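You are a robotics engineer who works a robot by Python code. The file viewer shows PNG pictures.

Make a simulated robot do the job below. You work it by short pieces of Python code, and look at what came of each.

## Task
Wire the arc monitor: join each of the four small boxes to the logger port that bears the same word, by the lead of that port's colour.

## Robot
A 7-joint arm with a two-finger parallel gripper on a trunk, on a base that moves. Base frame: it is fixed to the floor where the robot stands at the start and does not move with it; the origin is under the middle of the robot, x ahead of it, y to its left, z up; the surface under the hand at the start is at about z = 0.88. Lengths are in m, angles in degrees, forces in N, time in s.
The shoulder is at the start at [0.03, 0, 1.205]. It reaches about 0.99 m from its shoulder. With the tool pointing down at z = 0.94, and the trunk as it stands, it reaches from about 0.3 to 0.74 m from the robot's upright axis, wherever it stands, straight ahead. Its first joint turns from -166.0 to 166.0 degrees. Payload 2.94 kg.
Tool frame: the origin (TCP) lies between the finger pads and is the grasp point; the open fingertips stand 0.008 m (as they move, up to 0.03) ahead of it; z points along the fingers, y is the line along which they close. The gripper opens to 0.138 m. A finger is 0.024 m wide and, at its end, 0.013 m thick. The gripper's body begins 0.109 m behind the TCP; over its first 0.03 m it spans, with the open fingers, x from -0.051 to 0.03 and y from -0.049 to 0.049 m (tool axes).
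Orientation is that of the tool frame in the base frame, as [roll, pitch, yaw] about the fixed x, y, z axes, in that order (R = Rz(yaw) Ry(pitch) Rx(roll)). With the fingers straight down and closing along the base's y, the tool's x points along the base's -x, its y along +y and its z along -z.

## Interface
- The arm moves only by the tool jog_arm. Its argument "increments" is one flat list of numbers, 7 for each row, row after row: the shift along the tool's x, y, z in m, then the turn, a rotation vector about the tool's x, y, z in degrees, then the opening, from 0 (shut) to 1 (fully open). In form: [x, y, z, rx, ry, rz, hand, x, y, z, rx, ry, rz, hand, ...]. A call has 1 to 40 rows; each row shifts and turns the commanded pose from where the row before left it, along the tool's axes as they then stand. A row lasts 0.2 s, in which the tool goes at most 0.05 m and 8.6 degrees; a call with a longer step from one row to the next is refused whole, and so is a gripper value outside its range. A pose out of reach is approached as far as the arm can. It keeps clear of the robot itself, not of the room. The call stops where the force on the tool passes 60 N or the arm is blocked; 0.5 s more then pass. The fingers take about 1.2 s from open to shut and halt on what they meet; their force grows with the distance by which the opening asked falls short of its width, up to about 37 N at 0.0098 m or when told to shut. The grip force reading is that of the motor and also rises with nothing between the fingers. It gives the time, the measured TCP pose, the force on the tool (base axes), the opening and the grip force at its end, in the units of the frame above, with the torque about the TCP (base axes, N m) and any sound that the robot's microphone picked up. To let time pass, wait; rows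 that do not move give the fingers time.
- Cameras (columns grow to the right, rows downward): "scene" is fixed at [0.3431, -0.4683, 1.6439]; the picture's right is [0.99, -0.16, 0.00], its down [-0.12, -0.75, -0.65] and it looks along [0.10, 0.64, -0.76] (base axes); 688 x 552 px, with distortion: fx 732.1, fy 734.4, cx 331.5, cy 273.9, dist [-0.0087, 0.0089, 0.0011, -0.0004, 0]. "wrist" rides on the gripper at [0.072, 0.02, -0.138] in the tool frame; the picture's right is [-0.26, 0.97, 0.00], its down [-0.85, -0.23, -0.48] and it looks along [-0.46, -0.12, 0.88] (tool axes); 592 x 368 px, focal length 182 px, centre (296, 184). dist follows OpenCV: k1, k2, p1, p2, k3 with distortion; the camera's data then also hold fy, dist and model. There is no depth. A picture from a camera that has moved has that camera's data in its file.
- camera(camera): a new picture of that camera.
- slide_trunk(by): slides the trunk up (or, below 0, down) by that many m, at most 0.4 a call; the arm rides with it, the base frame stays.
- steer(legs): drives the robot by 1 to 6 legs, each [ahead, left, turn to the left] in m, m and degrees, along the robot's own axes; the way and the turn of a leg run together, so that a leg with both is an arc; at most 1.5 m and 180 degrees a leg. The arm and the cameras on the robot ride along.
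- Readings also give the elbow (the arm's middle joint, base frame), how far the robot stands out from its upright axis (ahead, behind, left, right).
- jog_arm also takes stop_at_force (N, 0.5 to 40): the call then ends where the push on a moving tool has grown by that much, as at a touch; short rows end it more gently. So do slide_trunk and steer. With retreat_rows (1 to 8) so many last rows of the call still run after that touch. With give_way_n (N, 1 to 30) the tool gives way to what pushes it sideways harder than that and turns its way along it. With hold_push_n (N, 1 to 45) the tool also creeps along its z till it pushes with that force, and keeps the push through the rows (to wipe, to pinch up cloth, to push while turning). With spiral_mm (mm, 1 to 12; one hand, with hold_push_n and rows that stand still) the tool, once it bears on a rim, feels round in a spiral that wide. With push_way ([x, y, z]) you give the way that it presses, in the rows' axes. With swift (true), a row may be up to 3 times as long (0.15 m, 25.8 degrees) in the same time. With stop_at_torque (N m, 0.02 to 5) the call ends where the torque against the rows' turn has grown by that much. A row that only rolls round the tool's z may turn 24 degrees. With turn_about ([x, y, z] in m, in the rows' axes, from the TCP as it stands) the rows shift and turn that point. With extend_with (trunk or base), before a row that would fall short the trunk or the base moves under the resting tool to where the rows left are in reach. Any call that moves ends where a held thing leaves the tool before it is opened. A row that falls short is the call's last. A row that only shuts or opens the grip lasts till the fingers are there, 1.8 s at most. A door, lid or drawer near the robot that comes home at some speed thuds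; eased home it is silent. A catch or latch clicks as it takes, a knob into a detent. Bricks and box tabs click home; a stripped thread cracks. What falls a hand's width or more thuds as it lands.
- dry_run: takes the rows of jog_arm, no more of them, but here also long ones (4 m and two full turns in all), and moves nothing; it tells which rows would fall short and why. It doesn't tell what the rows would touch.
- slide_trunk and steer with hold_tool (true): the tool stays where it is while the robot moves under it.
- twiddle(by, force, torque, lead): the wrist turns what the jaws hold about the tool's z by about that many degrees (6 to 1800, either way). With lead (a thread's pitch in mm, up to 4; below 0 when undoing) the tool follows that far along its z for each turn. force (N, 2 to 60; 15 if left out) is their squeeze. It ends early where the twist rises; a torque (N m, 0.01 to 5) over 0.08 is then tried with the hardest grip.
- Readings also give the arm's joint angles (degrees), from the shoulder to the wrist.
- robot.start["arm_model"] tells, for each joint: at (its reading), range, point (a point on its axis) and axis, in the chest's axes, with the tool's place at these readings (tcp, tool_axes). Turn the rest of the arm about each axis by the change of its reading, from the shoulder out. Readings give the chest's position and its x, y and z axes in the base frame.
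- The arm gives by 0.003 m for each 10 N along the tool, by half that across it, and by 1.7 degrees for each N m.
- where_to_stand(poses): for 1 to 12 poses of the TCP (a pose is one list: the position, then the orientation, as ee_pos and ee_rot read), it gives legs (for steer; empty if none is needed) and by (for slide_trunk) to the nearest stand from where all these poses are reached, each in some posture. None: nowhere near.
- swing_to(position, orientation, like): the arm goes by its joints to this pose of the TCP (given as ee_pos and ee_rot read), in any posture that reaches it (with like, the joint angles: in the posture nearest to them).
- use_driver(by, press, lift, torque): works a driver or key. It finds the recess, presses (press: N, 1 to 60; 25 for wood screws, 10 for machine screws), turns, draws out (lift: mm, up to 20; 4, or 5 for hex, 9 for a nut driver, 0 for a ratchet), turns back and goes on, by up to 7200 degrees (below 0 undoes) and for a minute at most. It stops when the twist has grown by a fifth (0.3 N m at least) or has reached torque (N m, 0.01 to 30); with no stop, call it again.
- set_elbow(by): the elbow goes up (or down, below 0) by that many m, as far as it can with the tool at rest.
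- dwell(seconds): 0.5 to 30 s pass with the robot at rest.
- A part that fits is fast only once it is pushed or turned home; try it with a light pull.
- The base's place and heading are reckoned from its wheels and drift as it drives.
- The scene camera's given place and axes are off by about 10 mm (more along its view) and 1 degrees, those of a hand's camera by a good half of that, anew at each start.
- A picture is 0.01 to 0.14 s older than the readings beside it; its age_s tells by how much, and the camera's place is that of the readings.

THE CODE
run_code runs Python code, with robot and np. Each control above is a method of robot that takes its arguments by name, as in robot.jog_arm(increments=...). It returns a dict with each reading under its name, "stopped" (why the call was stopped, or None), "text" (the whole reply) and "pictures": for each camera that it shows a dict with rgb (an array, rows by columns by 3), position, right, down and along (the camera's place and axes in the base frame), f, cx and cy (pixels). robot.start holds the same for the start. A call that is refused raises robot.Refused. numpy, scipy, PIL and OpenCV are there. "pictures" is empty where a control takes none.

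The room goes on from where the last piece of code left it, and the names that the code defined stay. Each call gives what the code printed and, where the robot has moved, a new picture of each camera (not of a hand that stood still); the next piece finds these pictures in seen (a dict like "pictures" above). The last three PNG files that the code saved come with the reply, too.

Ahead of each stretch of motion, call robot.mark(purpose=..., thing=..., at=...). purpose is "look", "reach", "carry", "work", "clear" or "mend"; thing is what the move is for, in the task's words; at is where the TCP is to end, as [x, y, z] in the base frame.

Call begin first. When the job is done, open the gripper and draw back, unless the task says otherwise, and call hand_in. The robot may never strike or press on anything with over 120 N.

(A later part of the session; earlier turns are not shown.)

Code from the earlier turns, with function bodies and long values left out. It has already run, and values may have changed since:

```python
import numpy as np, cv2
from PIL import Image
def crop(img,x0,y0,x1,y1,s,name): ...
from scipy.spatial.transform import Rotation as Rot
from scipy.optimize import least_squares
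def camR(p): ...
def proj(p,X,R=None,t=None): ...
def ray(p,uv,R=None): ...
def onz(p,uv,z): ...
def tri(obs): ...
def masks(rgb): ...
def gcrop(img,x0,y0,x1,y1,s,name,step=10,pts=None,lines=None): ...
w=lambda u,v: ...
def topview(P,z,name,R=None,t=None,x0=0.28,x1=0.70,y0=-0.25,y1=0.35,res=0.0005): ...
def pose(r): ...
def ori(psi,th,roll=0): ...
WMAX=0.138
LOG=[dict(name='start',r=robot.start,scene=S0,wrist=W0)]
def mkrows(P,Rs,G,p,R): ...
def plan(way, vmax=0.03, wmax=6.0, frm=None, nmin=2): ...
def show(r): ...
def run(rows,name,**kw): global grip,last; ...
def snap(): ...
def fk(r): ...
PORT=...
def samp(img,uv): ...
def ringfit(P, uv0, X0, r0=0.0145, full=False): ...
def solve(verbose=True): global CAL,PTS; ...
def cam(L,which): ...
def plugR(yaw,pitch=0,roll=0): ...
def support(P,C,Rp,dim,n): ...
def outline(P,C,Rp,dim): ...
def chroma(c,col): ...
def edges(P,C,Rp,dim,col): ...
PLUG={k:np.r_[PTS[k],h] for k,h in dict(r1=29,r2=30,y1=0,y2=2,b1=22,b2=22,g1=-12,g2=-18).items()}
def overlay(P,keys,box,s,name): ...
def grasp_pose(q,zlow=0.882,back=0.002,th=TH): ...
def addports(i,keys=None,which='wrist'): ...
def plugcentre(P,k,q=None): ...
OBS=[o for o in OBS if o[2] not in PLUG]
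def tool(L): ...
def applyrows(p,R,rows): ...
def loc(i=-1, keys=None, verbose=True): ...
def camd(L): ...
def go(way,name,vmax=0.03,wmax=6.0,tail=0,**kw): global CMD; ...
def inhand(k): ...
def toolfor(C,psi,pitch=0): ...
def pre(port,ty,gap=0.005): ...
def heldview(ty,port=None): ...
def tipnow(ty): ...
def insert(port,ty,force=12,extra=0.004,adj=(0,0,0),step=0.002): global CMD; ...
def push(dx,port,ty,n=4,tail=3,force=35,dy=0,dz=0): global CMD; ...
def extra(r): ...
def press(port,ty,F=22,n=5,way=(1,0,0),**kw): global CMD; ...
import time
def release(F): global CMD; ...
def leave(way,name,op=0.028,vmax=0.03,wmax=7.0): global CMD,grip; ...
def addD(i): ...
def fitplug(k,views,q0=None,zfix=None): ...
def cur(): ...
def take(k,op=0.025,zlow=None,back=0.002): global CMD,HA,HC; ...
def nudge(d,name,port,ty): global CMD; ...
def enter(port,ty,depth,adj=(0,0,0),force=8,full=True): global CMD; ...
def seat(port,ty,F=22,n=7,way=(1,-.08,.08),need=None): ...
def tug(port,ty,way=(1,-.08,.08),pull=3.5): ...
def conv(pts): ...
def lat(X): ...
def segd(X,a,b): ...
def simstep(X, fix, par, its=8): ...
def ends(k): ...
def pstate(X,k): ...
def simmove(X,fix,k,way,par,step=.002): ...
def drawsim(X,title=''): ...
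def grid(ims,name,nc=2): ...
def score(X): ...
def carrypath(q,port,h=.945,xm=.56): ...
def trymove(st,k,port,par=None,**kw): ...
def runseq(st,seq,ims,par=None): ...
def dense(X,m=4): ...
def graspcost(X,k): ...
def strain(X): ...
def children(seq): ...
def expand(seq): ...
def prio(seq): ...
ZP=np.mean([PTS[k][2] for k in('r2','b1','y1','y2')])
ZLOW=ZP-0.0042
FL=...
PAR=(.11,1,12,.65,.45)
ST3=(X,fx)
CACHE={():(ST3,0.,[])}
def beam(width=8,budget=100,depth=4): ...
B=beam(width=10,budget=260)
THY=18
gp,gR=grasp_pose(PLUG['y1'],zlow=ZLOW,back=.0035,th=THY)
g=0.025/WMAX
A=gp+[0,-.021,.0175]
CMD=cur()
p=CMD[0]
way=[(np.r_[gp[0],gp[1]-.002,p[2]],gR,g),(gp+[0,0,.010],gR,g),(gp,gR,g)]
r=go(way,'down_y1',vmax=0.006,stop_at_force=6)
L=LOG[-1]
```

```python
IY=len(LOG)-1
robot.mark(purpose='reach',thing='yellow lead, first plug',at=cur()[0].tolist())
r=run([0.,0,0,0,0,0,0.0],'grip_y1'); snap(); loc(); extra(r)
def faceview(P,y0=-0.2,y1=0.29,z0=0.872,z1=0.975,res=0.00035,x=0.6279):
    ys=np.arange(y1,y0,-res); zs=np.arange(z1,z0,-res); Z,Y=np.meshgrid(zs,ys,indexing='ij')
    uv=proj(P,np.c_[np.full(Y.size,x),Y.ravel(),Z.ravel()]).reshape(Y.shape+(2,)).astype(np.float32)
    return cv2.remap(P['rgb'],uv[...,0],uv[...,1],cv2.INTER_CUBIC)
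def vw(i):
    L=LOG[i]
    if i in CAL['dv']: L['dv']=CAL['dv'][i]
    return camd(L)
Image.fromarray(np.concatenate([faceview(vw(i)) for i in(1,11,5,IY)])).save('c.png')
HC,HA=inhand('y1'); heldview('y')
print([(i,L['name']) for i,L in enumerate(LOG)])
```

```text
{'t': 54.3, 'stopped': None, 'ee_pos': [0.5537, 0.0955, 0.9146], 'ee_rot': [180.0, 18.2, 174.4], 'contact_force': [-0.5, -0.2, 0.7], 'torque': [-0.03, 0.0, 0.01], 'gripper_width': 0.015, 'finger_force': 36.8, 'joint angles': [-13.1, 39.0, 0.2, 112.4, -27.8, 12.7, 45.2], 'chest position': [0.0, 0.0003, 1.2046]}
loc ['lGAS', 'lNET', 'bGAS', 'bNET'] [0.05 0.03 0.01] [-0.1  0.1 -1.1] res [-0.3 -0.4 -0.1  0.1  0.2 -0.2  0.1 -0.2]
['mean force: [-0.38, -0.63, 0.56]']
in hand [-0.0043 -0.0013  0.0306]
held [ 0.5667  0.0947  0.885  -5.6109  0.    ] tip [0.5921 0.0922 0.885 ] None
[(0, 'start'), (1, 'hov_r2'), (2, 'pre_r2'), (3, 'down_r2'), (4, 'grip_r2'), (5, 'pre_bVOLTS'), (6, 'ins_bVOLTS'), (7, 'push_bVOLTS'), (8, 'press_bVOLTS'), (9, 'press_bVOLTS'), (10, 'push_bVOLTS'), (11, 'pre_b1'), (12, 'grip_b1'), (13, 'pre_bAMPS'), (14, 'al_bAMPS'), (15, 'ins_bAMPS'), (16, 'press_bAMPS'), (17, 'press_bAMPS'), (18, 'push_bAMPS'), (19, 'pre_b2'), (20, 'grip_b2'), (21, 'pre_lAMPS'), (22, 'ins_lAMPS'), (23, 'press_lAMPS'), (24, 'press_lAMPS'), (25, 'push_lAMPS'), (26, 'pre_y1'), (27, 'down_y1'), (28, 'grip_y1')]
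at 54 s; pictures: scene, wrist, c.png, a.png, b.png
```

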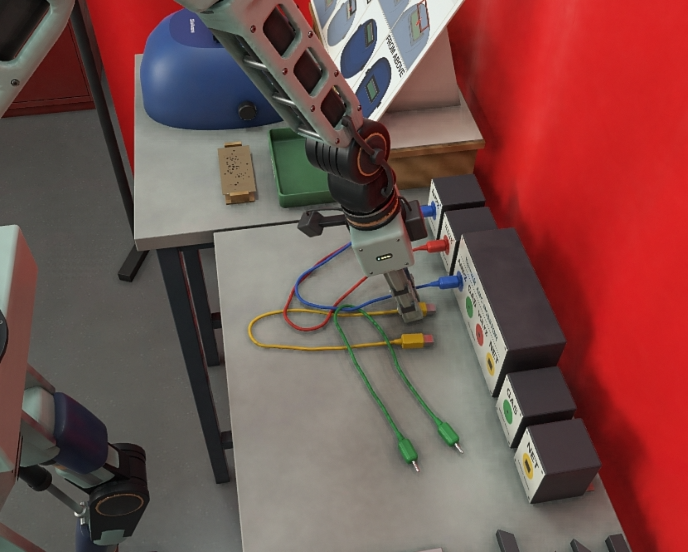

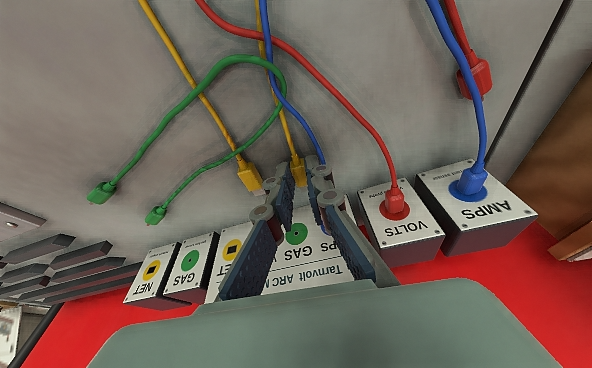

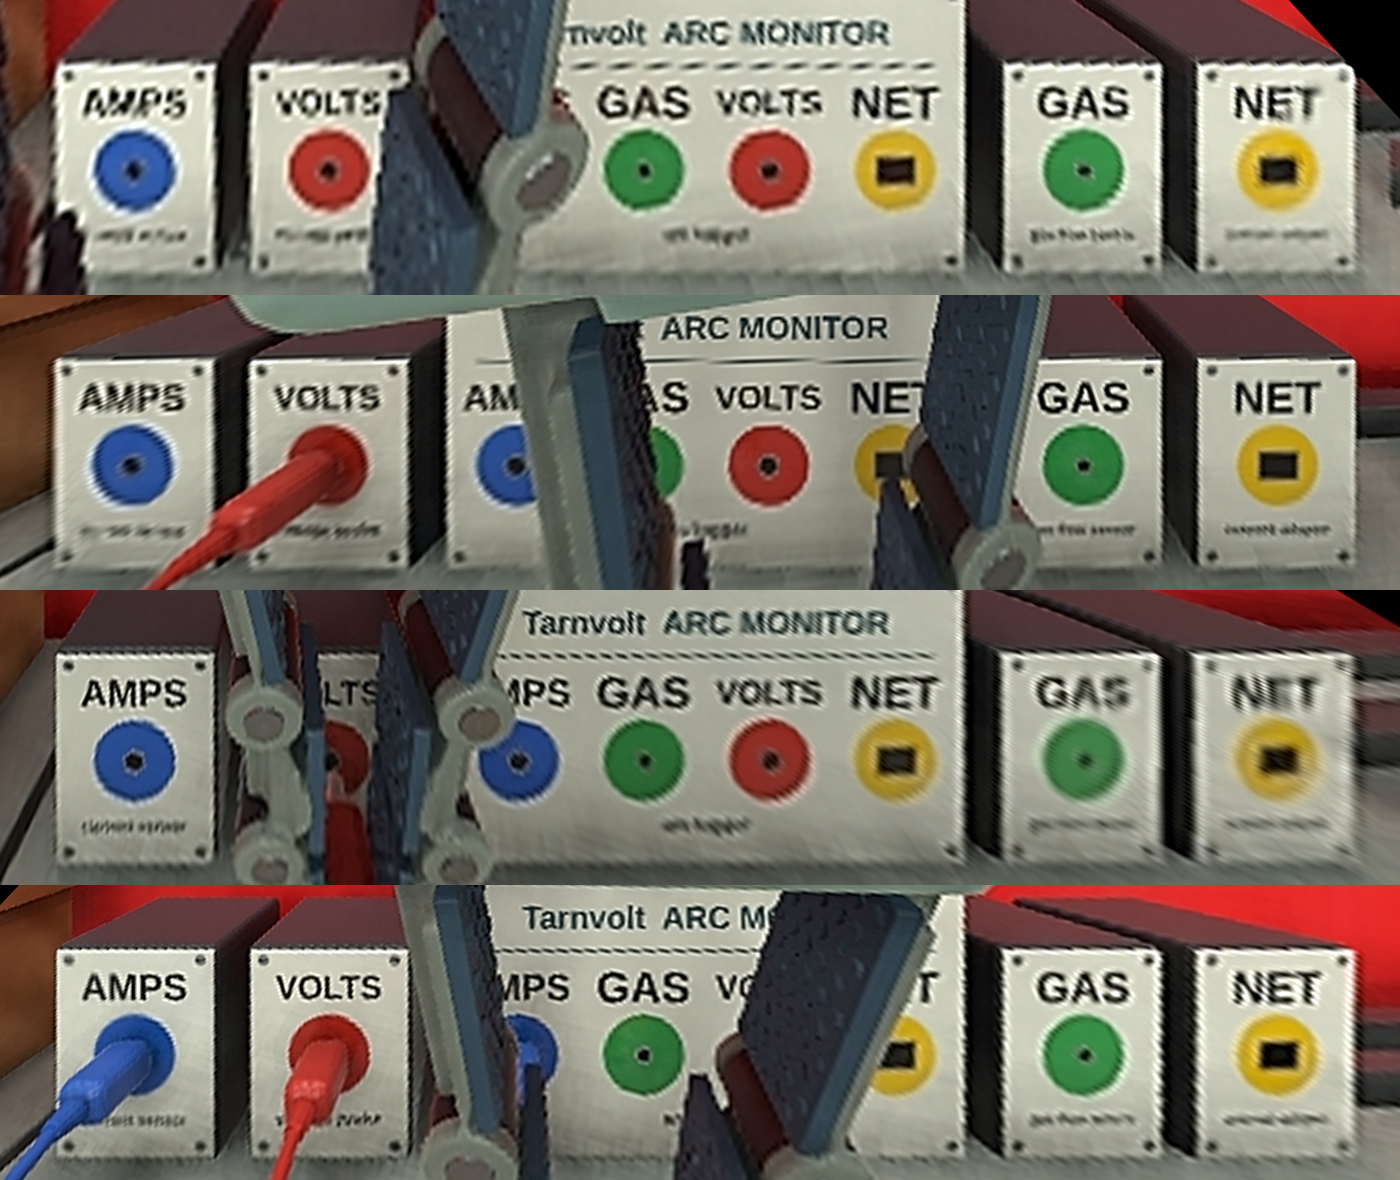

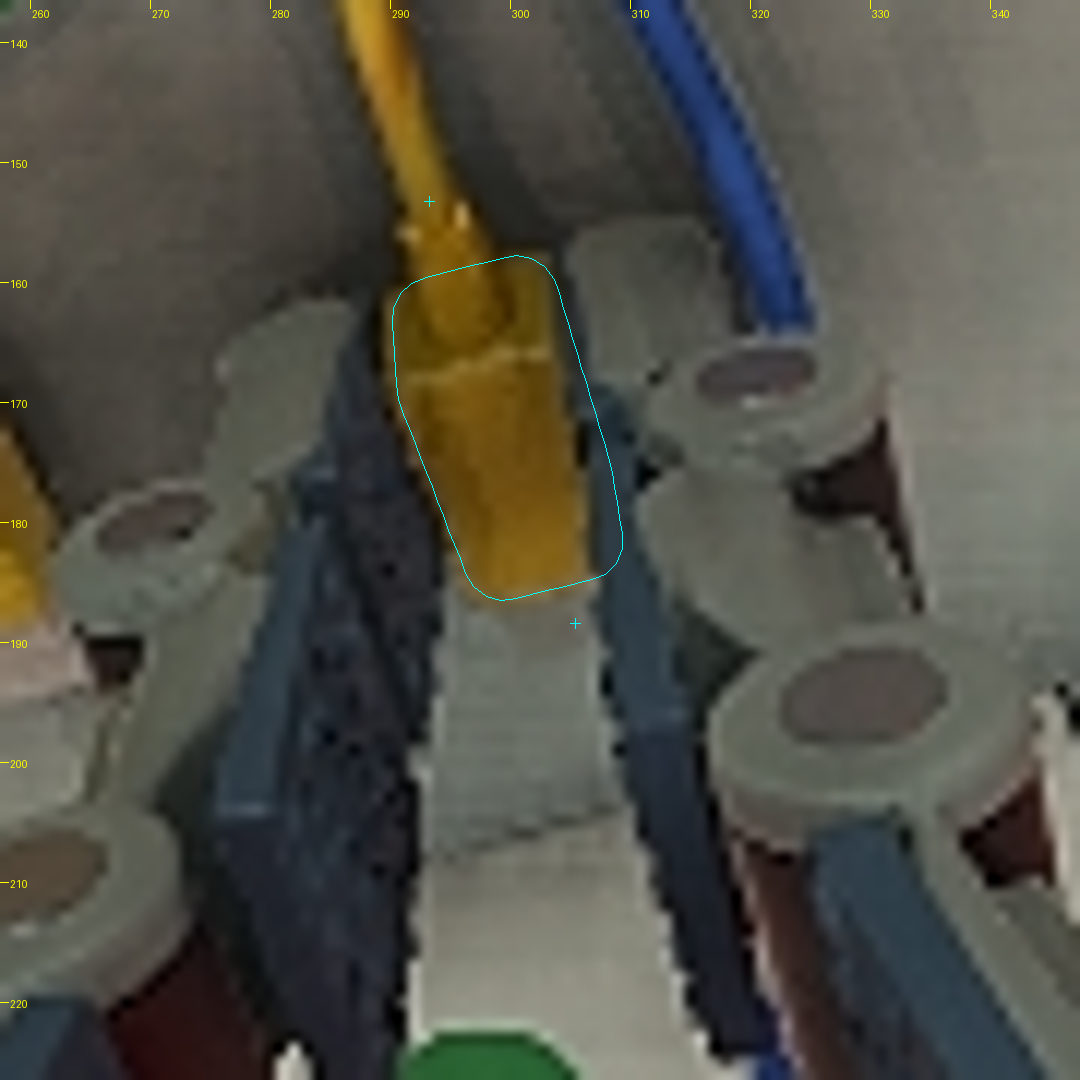

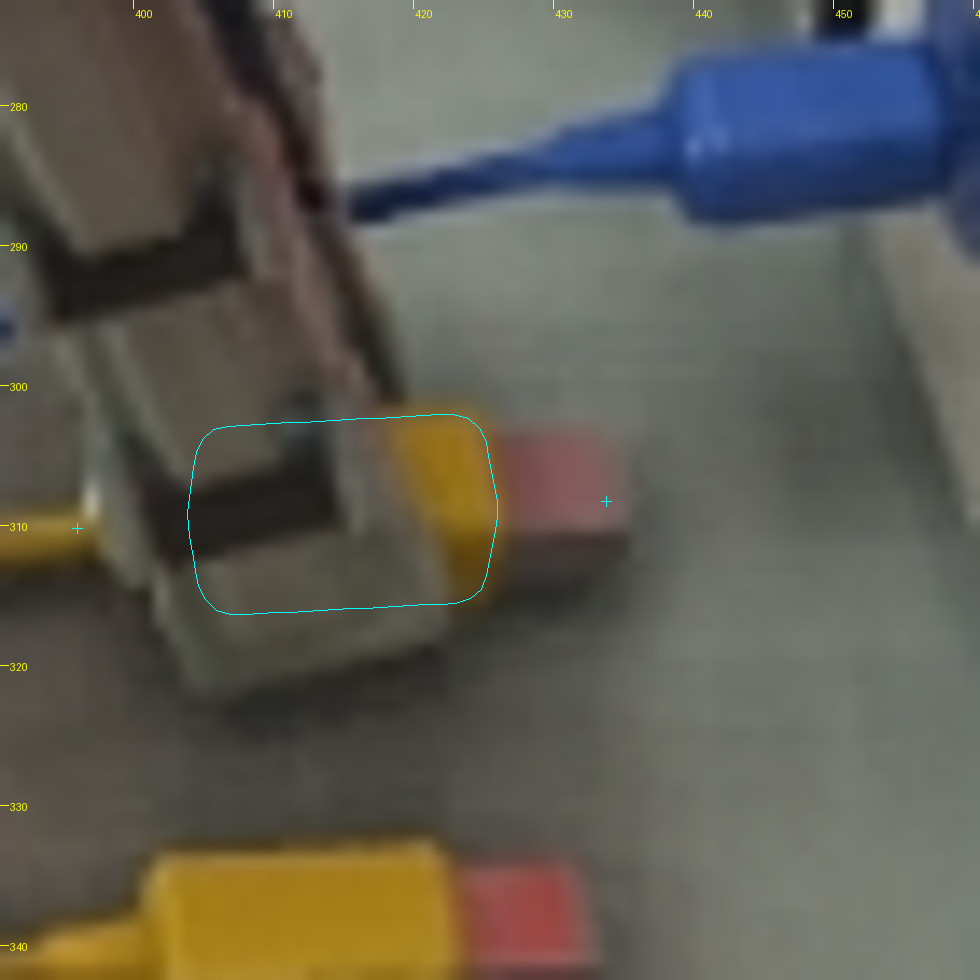

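```python
SCR={}
for b in('bAMPS','bVOLTS','bGAS','bNET'):
    for sy in(1,-1):
        for sz,dz in(('u',.0333),('d',-.032)): SCR['s%s%+d%s'%(b,sy,sz)]=PTS[b]+[0,sy*.0230,dz]
for nm,y in(('sL+d',.1295),('sL-d',-.0432)): SCR[nm]=np.array([.6278,y,.9155-.032])
for nm,y in(('sL+u',.1295),('sL-u',-.0432)): SCR[nm]=np.array([.6278,y,.9765])
def screwfit(P,X):
    C=X.copy(); g=np.arange(-16,17)*.0002; Y,Z=np.meshgrid(g,g); rr_=np.hypot(Y,Z)
    for it in range(4):
        uv=proj(P,C+np.c_[0*Y.ravel(),Y.ravel(),Z.ravel()])
        if uv.min()<1 or uv[:,0].max()>590 or uv[:,1].max()>366: return None
        c=samp(P['rgb'],uv).reshape(33,33,3); I=c.mean(-1); ring=(rr_>.0025)&(rr_<.003); bg=np.median(I[ring])
        w_=np.clip(bg*.85-I,0,None)*(rr_<.0026)
        if w_.sum()<50: return None
        C=C+[0,(w_*Y).sum()/w_.sum(),(w_*Z).sum()/w_.sum()]
    if np.linalg.norm(C-X)>.002 or bg<90 or I[rr_<.0006].mean()>.62*bg or np.percentile(I[ring],5)<.78*bg or np.ptp(c[ring].mean(0))>35: return None
    return proj(P,C)[0]
for k,v in SCR.items(): PTS.setdefault(k,v)
VIEWS=[1,2,3,5,11,13,19,21,26,27]
for i in(13,21,26,27): addD(i)
new=[(i,'wrist',k,screwfit(vw(i),PTS[k]),.25) for i in VIEWS for k in SCR]; new=[o for o in new if o[3] is not None]
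cnt={k:sum(o[2]==k for o in new) for k in SCR}; print(cnt)
OBS+=[o for o in new if cnt[o[2]]>=3]
t0=time.time(); solve(); print(time.time()-t0)
```

```text
{'sbAMPS+1u': 6, 'sbAMPS+1d': 3, 'sbAMPS-1u': 7, 'sbAMPS-1d': 7, 'sbVOLTS+1u': 6, 'sbVOLTS+1d': 6, 'sbVOLTS-1u': 8, 'sbVOLTS-1d': 4, 'sbGAS+1u': 8, 'sbGAS+1d': 6, 'sbGAS-1u': 6, 'sbGAS-1d': 7, 'sbNET+1u': 6, 'sbNET+1d': 8, 'sbNET-1u': 3, 'sbNET-1d': 5, 'sL+d': 3, 'sL-d': 7, 'sL+u': 2, 'sL-u': 4}
cost 41.1 n 363
wr [0.88 0.18 0.32] [0.04 0.05 0.06]
sr [-0.29 -0.62 -0.62] [0.15 0.25 0.09]
wt [ 0.7  0.1 -2.3] [0.3 0.2 0.9]
st [ 4.3 -4.4 17.3] [3.5 1.7 3. ]
fg [11.6 12.5 14.2 12.3 15.2 35.5 75.7] [0.2 0.3 0.2 0.4 0.2 0.6 0.6]
df 0.9 1.4
tip {0: np.float64(6.9), 1: np.float64(29.2), 2: np.float64(28.8)} {0: np.float64(1.0), 1: np.float64(1.0), 2: np.float64(1.0)}
dv {0: ([0.01, -0.05, 0.0], [0.2, 0.1, 0.1]), 1: ([0.02, 0.0, 0.01], [-0.1, 0.5, 0.1]), 2: ([-0.02, 0.01, 0.0], [-0.1, -0.2, -0.2]), 3: ([-0.04, 0.0, 0.03], [0.3, -0.1, 0.1]), 5: ([-0.01, -0.0, -0.03], [-0.3, -0.6, 0.2]), 11: ([0.0, -0.01, -0.02], [0.5, 0.0, 0.1]), 13: ([0.02, -0.0, 0.01], [0.2, 0.0, 0.1]), 19: ([-0.01, -0.01, -0.01], [0.3, -0.0, 0.6]), 21: ([-0.0, 0.0, -0.01], [-0.9, 0.0, -0.0]), 26: ([0.01, 0.02, 0.02], [-0.2, 0.1, -0.7]), 27: ([0.02, 0.01, -0.01], [-0.1, 0.1, -0.7])}
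b1 [542.6  -5.1 886.5] [0.4 0.3 0.9]
b2 [563.9 -49.9 887. ] [0.4 0.3 0.9]
bAMPS [627.1 242.7 917.2] [0.4 0.3 0.9]
bGAS [627.6 -88.9 917. ] [0.4 0.3 0.9]
bNET [ 627.8 -156.9  916.9] [0.4 0.4 0.9]
bVOLTS [627.2 174.6 917. ] [0.4 0.2 0.9]
g1 [ 566.5 -100.2  886.4] [0.4 0.4 0.9]
g2 [ 543.1 -152.2  886.2] [0.4 0.4 1. ]
lAMPS [627.4 108.7 916.9] [0.4 0.2 0.9]
lGAS [627.5  64.8 917. ] [0.3 0.2 0.9]
lNET [627.6 -23.1 916.9] [0.4 0.3 0.9]
lVOLTS [627.5  20.8 917. ] [0.3 0.2 0.9]
r1 [496.9 202.2 886.7] [0.6 0.9 1.6]
r2 [512.7 158.4 886.5] [0.5 0.4 1.2]
sL+d [627.2 128.7 885.4] [0.5 0.3 0.9]
sL-d [627.8 -43.1 885. ] [0.6 0.5 1. ]
sL-u [627.9 -43.2 978. ] [0.5 0.5 0.9]
sbAMPS+1d [627.1 265.6 885.3] [0.8 0.7 1.1]
sbAMPS+1u [627.1 265.6 950.2] [0.5 0.4 0.9]
sbAMPS-1d [627.2 219.7 885.3] [0.6 0.4 1. ]
sbAMPS-1u [627.1 219.7 950.3] [0.5 0.3 0.9]
sbGAS+1d [627.7 -66.1 885. ] [0.8 0.8 1.1]
sbGAS+1u [627.7 -66.  950. ] [0.5 0.4 0.9]
sbGAS-1d [ 627.9 -112.1  884.9] [0.5 0.5 1. ]
sbGAS-1u [ 627.8 -111.9  950. ] [0.5 0.5 0.9]
sbNET+1d [ 627.6 -133.7  885.1] [0.5 0.5 1. ]
sbNET+1u [ 627.7 -133.9  950. ] [0.5 0.5 0.9]
sbNET-1d [ 628.  -180.1  884.9] [0.6 0.7 1. ]
sbNET-1u [ 628.  -180.   949.9] [0.7 0.7 1. ]
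sbVOLTS+1d [627.3 197.7 885.2] [0.6 0.3 1. ]
sbVOLTS+1u [627.1 197.7 950.3] [0.5 0.3 0.9]
sbVOLTS-1d [627.2 151.7 885.3] [0.6 0.3 1. ]
sbVOLTS-1u [627.3 151.8 950.2] [0.4 0.2 0.9]
y1 [566.1  93.2 886.3] [0.5 0.2 1. ]
y2 [548.5  45.6 886.2] [0.4 0.3 1. ]
[(0, 'wrist', 'tipA1', [-0.7, 0.0]), (2, 'wrist', 'tipA1', [-0.8, 0.5]), (2, 'scene', 'h1-1', [0.2, -0.7])]
61.68541193008423
at 54 s; pictures: none, as the robot has not moved
```

```python
SK=[k for k in SCR if k in CAL['X']]
def loc(i=-1,keys=None,verbose=True):
    L=LOG[i]; L.pop('dv',None); p,Q=tool(L); P0=cam(L,'wrist'); Rc=camR(P0)
    for rep in range(2):
        P=camd(L); D=[]
        for k in PORT:
            uv=proj(P,PTS[k])[0]
            if not(14<uv[0]<578 and 12<uv[1]<356): continue
            o=ringfit(P,uv,PTS[k])
            if o is None or o[2]<45 or abs(o[1]-0.0135)>0.0006 or o[3]>0.0003: continue
            D.append((k,o[0],0.15 if o[2]>58 else 0.3))
        for k in SK:
            uv=screwfit(P,PTS[k])
            if uv is not None: D.append((k,uv,.22))
        def f(x):
            dR=Rot.from_rotvec(x[:3]).as_matrix(); t=p+x[3:]+dR@(P0['position']-p)
            return np.r_[np.ravel([(proj(P0,PTS[k],dR@Rc,t)[0]-uv)/s for k,uv,s in D]),x[:3]/np.radians(.08),x[3:]/.0006]
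        s=least_squares(f,np.zeros(6),x_scale=.001,loss='soft_l1',f_scale=2); L['dv']=s.x; L['D']=D
    if verbose: print('loc',len(D),np.degrees(s.x[:3]).round(2),(s.x[3:]*1e3).round(1),'rms',np.std(s.fun[:-6]).round(2))
loc(); ZP=np.mean([PTS[k][2] for k in('r2','b1','y1','y2')]); ZLOW=0.881; ZTAB=ZP-.007
PLUG['y1']=np.r_[PTS['y1'][:2]+[.0003,0],PTS['y1'][2],-5.4]; HC,HA=inhand('y1'); CMD=cur()
PP=np.array([PTS[k] for k in PORT]); FY=-np.degrees(np.arctan(np.polyfit(PP[:,1],PP[:,0],1)[0])); print(FY)
e=toolfor(pre('lNET','y'),FY)
way=[toolfor((.567,.080,.905),-7)+(0,),toolfor((.574,.03,.919),-9)+(0,),toolfor((.589,-.018,.918),-2)+(0,),e+(0,)]
print(robot.dry_run(increments=plan(way,0.016,6,frm=CMD))['text'])
robot.mark(purpose='carry',thing='yellow lead, first plug, to the logger NET port',at=e[0].tolist())
r=go(way,'pre_lNET',vmax=0.016); extra(r)
heldview('y','lNET'); topview(cam(LOG[-1],'scene'),0.884,'c.png')
```

```text
loc 20 [0.08 0.01 0.03] [ 0.   0.  -0.6] rms 0.25
in hand [-0.0043 -0.0015  0.0297]
0.09787988250684936
every row is in reach
{'t': 57.0, 'stopped': None, 'ee_pos': [0.5869, -0.0237, 0.9446], 'ee_rot': [-179.6, 18.3, -179.4], 'contact_force': [-0.8, 0.4, -0.3], 'torque': [0.01, 0.0, 0.01], 'gripper_width': 0.015, 'finger_force': 36.9, 'joint angles': [14.7, 38.0, 15.0, 108.3, -26.6, 18.0, 19.5], 'chest position': [0.0001, 0.0002, 1.2046]}
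loc 14 [ 0.09  0.03 -0.13] [-1.   0.6 -0.6] rms 0.34
rows 12 at [ 0.5852 -0.0227  0.944 ] err mm [1.4 0.5 0.1] deg [-0.22 -0.06  0.16]
[]
held [ 0.5986 -0.0227  0.9171  0.2564  0.057 ] tip [ 0.6241 -0.0226  0.9171] [ 0.6276 -0.0231  0.9169]
at 57 s; pictures: scene, wrist, a.png, b.png, c.png
```

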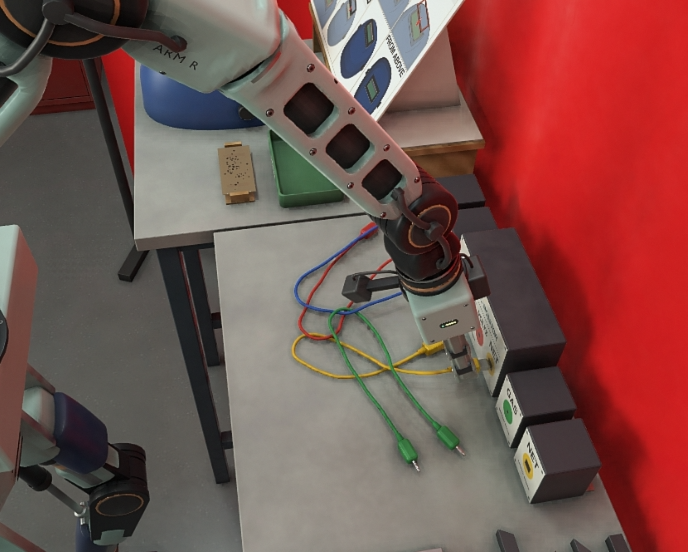

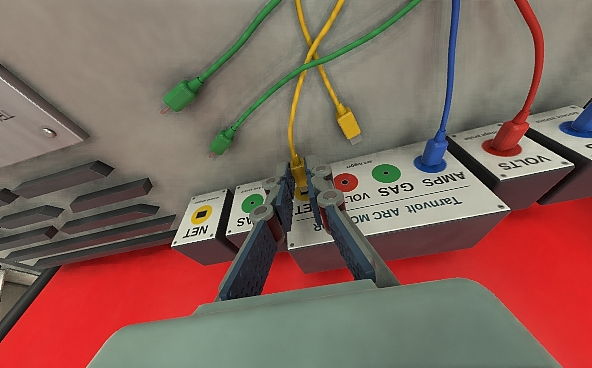

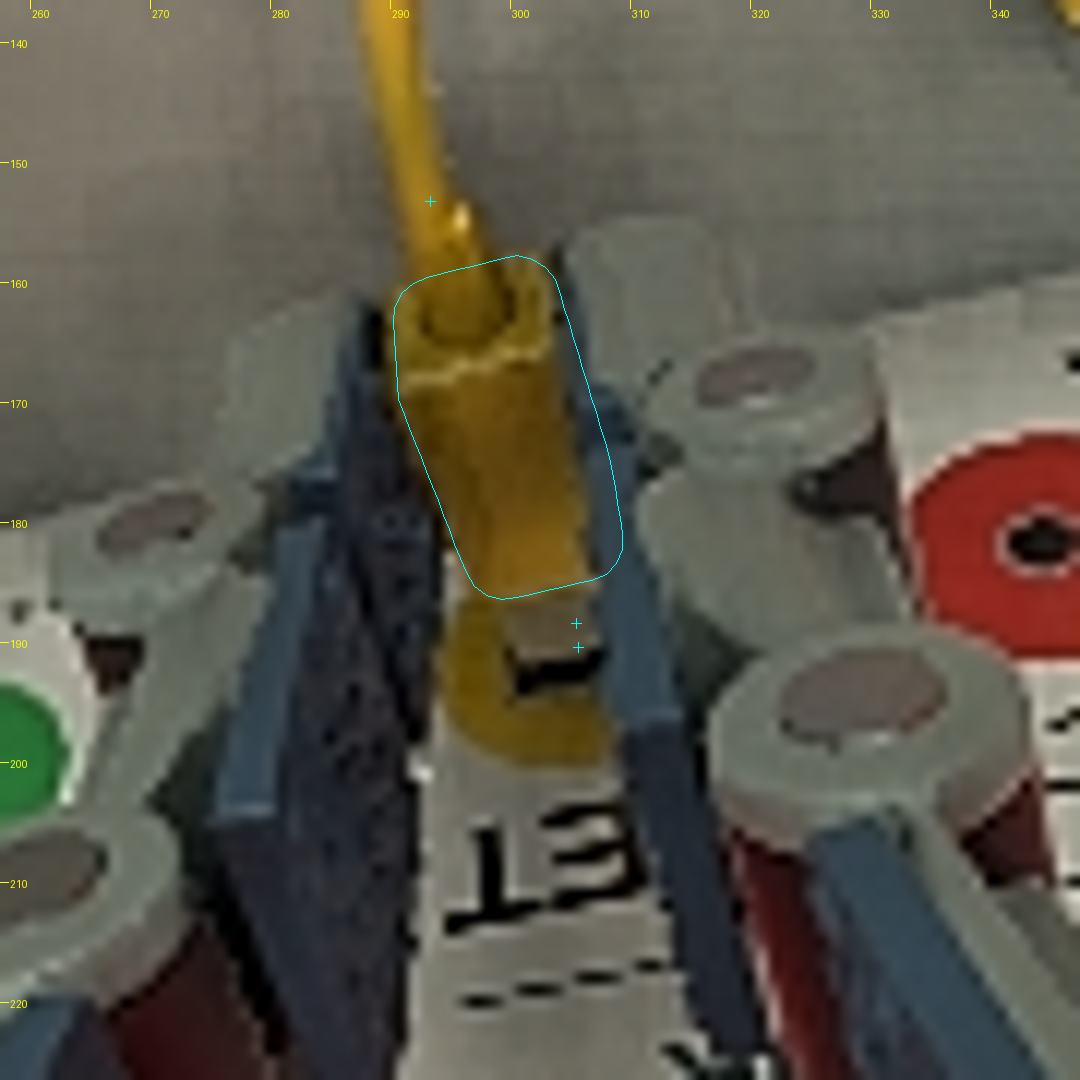

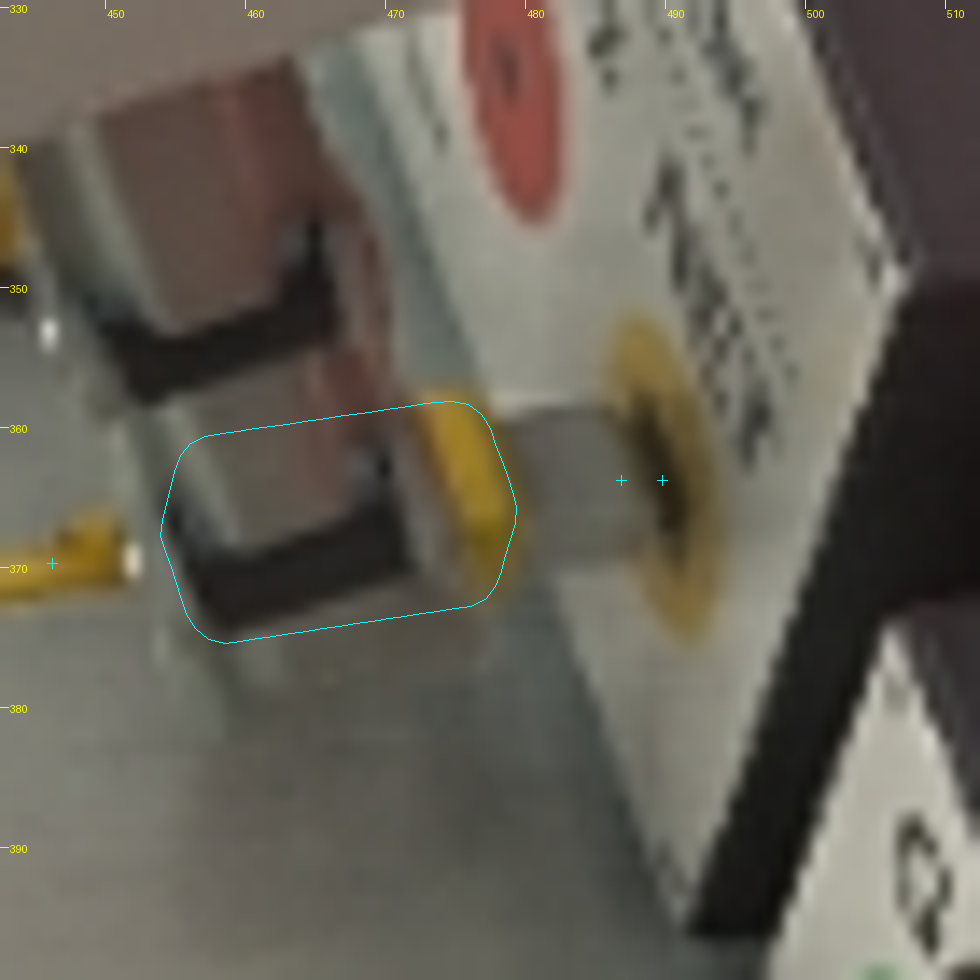

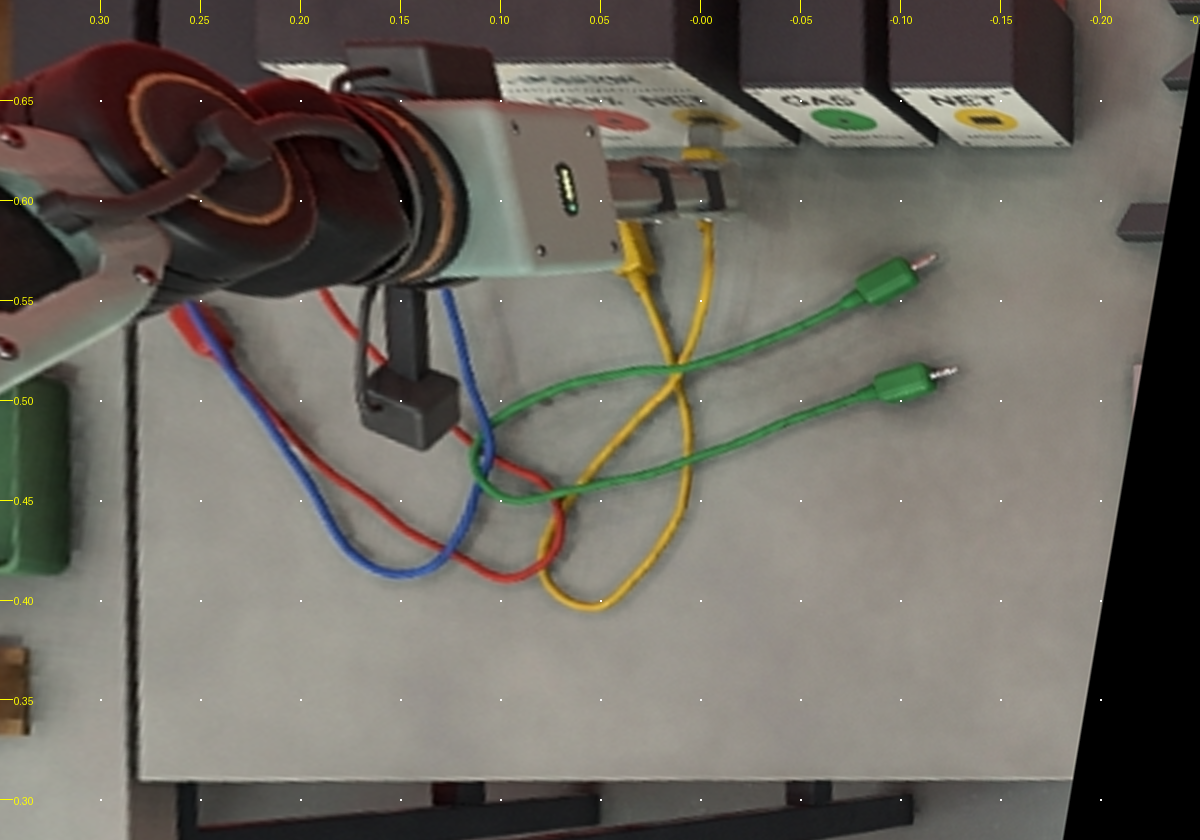

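```python
t=enter('lNET','y',0.009,adj=(0,.0003,0),force=9)
if t[0]>0.003:
    if seat('lNET','y',n=7,way=(1,0,.08),need=.0095): FL=tug('lNET','y',way=(1,0,.08))
heldview('y','lNET'); topview(camd(LOG[-1]),0.885,'c.png')
```

```text
to port mm [ 3.6 -0.2 -0.1]
{'t': 58.9, 'stopped': None, 'ee_pos': [0.5949, -0.0243, 0.944], 'ee_rot': [-179.8, 17.8, -179.6], 'contact_force': [-4.7, 0.3, 2.2], 'torque': [-0.01, 0.09, 0.02], 'gripper_width': 0.015, 'finger_force': 36.6, 'joint angles': [15.2, 39.2, 15.9, 105.8, -26.0, 20.1, 18.6], 'chest position': [-0.0004, 0.0006, 1.2042]}
loc 15 [-0.01 -0.06  0.02] [-0.4  0.2 -0.2] rms 0.35
[]
tip rel port mm [ 4.8 -0.1  0.4]
{'t': 60.4, 'stopped': None, 'ee_pos': [0.6011, -0.023, 0.9457], 'ee_rot': [-179.7, 16.6, -179.4], 'contact_force': [-22.2, 1.4, 5.4], 'torque': [0.06, 0.32, 0.0], 'gripper_width': 0.015, 'finger_force': 37.1, 'joint angles': [15.5, 40.7, 16.7, 102.8, -25.4, 23.0, 17.5], 'chest position': [-0.0028, 0.0002, 1.2042]}
loc 14 [ 0.08 -0.01 -0.01] [ 0.4 -0.2  0.2] rms 0.34
['mean force: [-15.21, 1.06, 3.36]', 'heard: snap']
tip rel port mm [11.2 -0.1  0.2]
SEATED
{'t': 61.4, 'stopped': None, 'ee_pos': [0.5996, -0.0242, 0.9448], 'ee_rot': [-179.9, 17.9, -179.6], 'contact_force': [-2.8, 1.8, -0.1], 'torque': [0.01, 0.04, 0.01], 'gripper_width': 0.015, 'finger_force': 36.9, 'joint angles': [15.0, 39.7, 15.8, 104.8, -25.8, 20.4, 18.3], 'chest position': [-0.0006, -0.0001, 1.2041]}
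loc 14 [ 0.04  0.   -0.02] [ 0.5  0.5 -0.1] rms 0.34
['mean force: [-8.24, 1.0, 1.1]']
tip rel port mm [11.2 -0.1  0.3]
{'t': 62.4, 'stopped': None, 'ee_pos': [0.5993, -0.0243, 0.9445], 'ee_rot': [-179.9, 18.4, -179.7], 'contact_force': [4.6, 0.4, -1.8], 'torque': [-0.02, -0.06, 0.0], 'gripper_width': 0.015, 'finger_force': 36.9, 'joint angles': [14.9, 39.4, 15.4, 105.5, -26.0, 19.3, 18.5], 'chest position': [0.0001, 0.0003, 1.204]}
loc 14 [0.1  0.   0.09] [ 0.2  0.5 -0.3] rms 0.37
['contact_force: [4.6, 0.4, -1.8]', 'mean force: [5.59, 1.38, -2.09]', 'torque: [-0.02, -0.06, 0.0]', 'gripper_width: 0.015', 'finger_force: 36.9']
tip rel port mm [11.1 -0.1  0.4]
held [ 0.6133 -0.0234  0.9172  0.3757  0.2017] tip [ 0.6388 -0.0232  0.9173] [ 0.6276 -0.0231  0.9169]
at 62 s; pictures: scene, wrist, a.png, b.png, c.png
```

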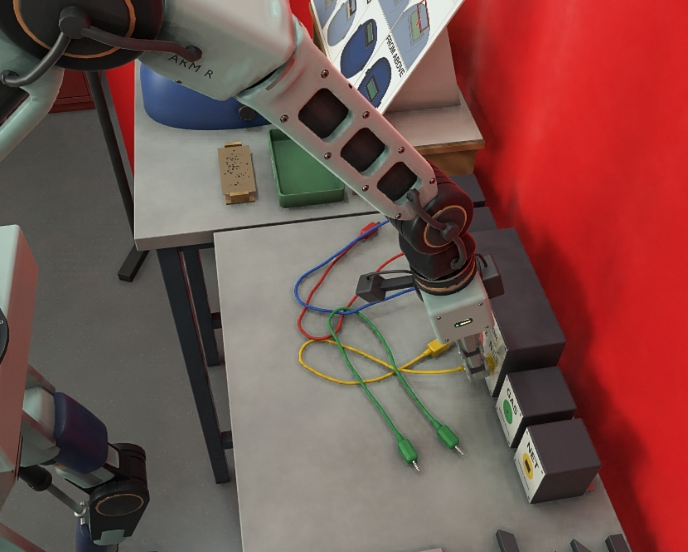

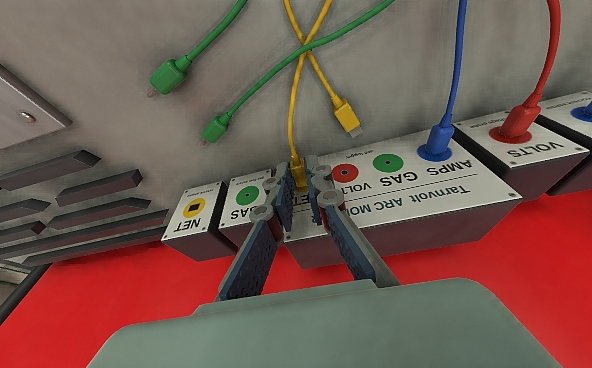

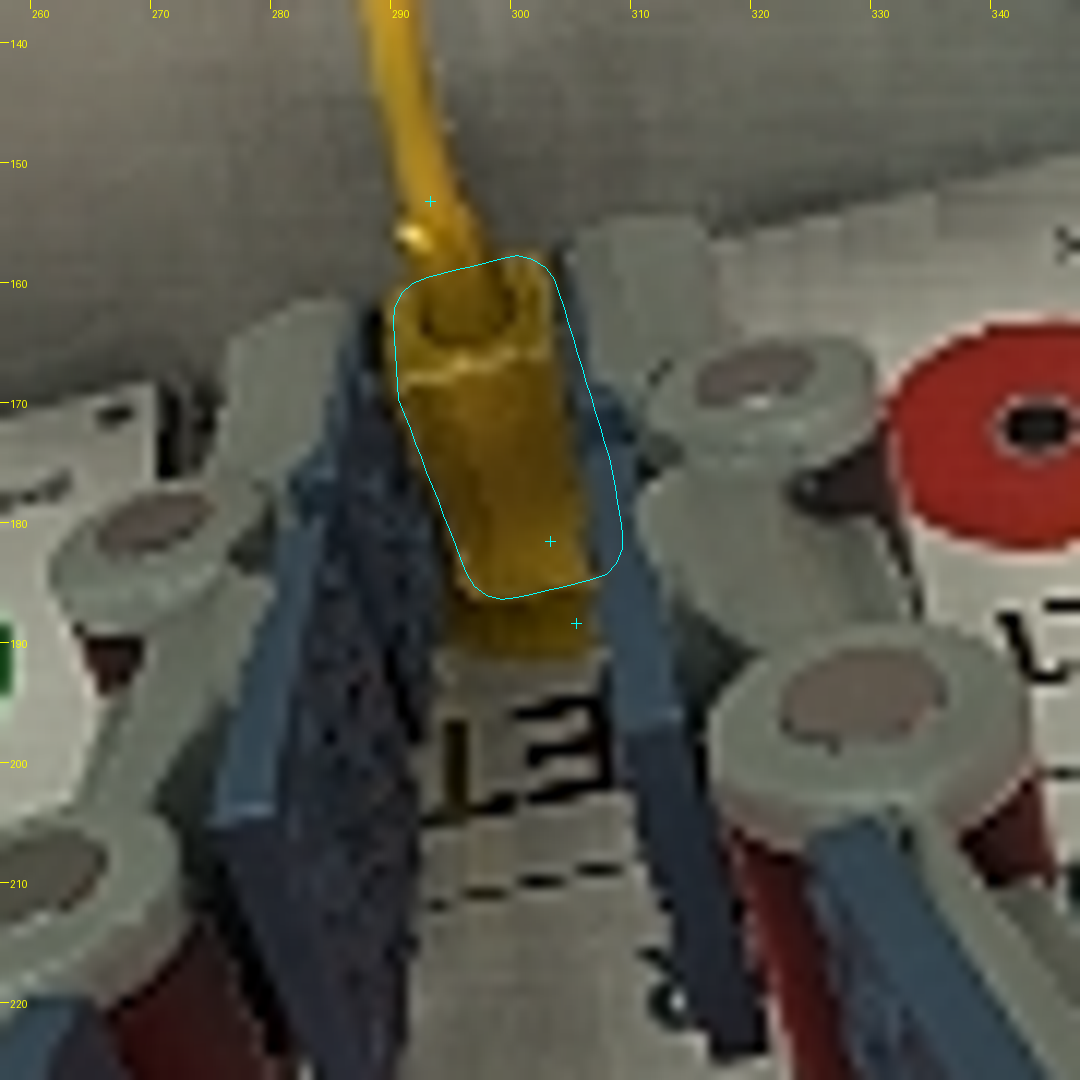

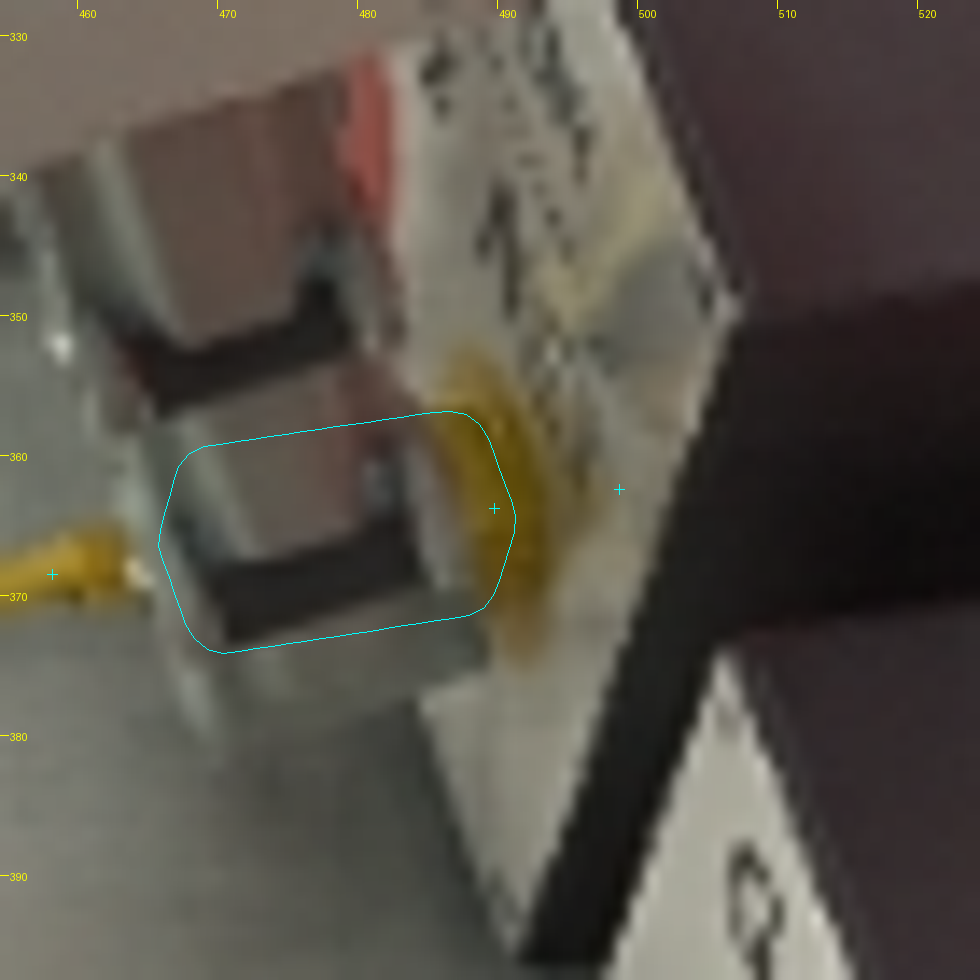

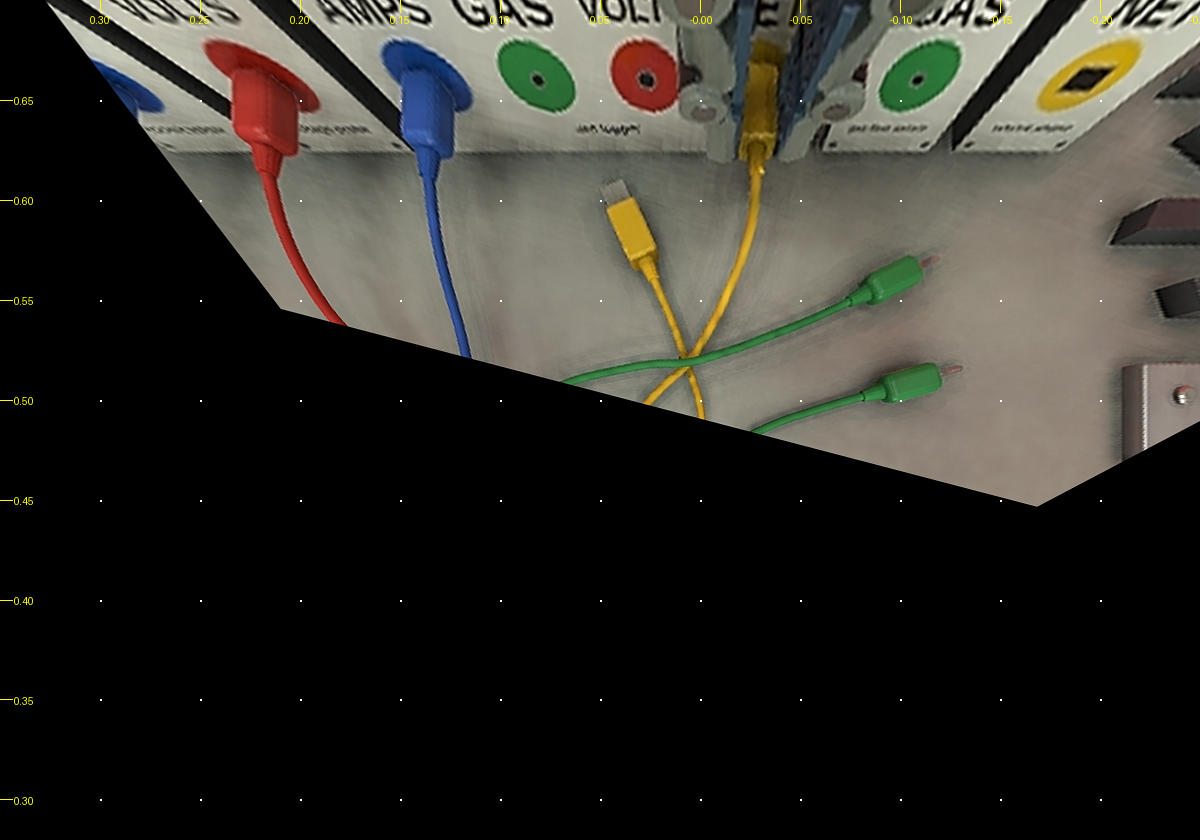

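```python
Sd=cam(LOG[-1],'scene'); Wd=camd(LOG[-1])
PLUG['g1']=fitplug('g1',[Wd,Sd],q0=[.560,-.094,ZP,-64])
PLUG['g2']=fitplug('g2',[Wd,Sd],q0=[.508,-.104,ZP,-77])
PLUG['y2']=fitplug('y2',[Wd],q0=[.585,.034,ZP,21])
ZTAB=0.8777
X,fx=simmove(*ST3,'y1',[(.567,.080,.9035,-7),(.574,.03,.9175,-9),(.589,-.018,.9165,-2),(.614,-.023,.9154,0)],PAR)
print({k:pstate(X,k).round(3) for k in('y2','g1','g2')})
for k in('y2','g1','g2'):
    v=PLUG[k]; X,_=simmove(X,fx,k,[(v[0],v[1],ZTAB+.0069,v[3])],PAR,step=.001)
for i in range(10): X=simstep(X,fx,PAR)
ST4=(X,fx); print({k:pstate(X,k).round(3) for k in('y2','g1','g2')})
for nm,seqs in(('a.png',[[('y2','bNET'),('g1','lGAS'),('g2','bGAS')],[('g1','lGAS'),('y2','bNET'),('g2','bGAS')]]),):
    ims=[]
    for par in(PAR,(.12,1,14,.7,.35)):
        for seq in seqs:
            out=runseq(ST4,seq,ims,par); print(seq,[graspcost(s[0],m[0])[1] for s,m in zip([ST4]+out,seq)],[round(strain(s[0]),1) for s in out],pstate(out[0][0],'y2').round(3))
    grid(ims,nm,3)
drawsim(ST4[0]).save('b.png'); topview(Sd,.884,'c.png')
```

```text
g1 [  0.5584  -0.0938   0.8874 -63.9193] rms 0.16 [53, 53]
g2 [  0.508   -0.1032   0.8867 -75.0913] rms 0.23 [53, 52]
y2 [ 0.5816  0.0327  0.8864 20.8676] rms 0.34 [53]
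{'y2': array([5.6300e-01, 4.9000e-02, 7.0000e-03, 3.9472e+01]), 'g1': array([ 5.5900e-01, -8.8000e-02,  8.0000e-03, -5.9186e+01]), 'g2': array([ 5.0900e-01, -1.0400e-01,  7.0000e-03, -7.2618e+01])}
{'y2': array([5.8300e-01, 3.3000e-02, 7.0000e-03, 2.7529e+01]), 'g1': array([ 5.5600e-01, -9.0000e-02,  7.0000e-03, -5.9666e+01]), 'g2': array([ 5.0800e-01, -1.0300e-01,  7.0000e-03, -7.2332e+01])}
[('y2', 'bNET'), ('g1', 'lGAS'), ('g2', 'bGAS')] [[], ['rigid13', 'cab1.1', 'up'], []] [2.1, 2.0, 2.5] [ 0.614 -0.157  0.038 -0.27 ]
[('g1', 'lGAS'), ('y2', 'bNET'), ('g2', 'bGAS')] [[], [], ['cab2.3', 'cab2.5', 'up']] [0.4, 2.0, 2.5] [5.8600e-01 3.1000e-02 7.0000e-03 2.5682e+01]
[('y2', 'bNET'), ('g1', 'lGAS'), ('g2', 'bGAS')] [[], ['rigid14', 'cab2.3', 'cab0.7', 'up'], []] [1.9, 1.9, 2.5] [ 0.614 -0.157  0.038 -0.307]
[('g1', 'lGAS'), ('y2', 'bNET'), ('g2', 'bGAS')] [[], [], ['cab2.6', 'cab2.6', 'up']] [0.4, 1.9, 2.5] [5.8700e-01 3.1000e-02 7.0000e-03 2.5763e+01]
at 62 s; pictures: a.png, b.png, c.png
```

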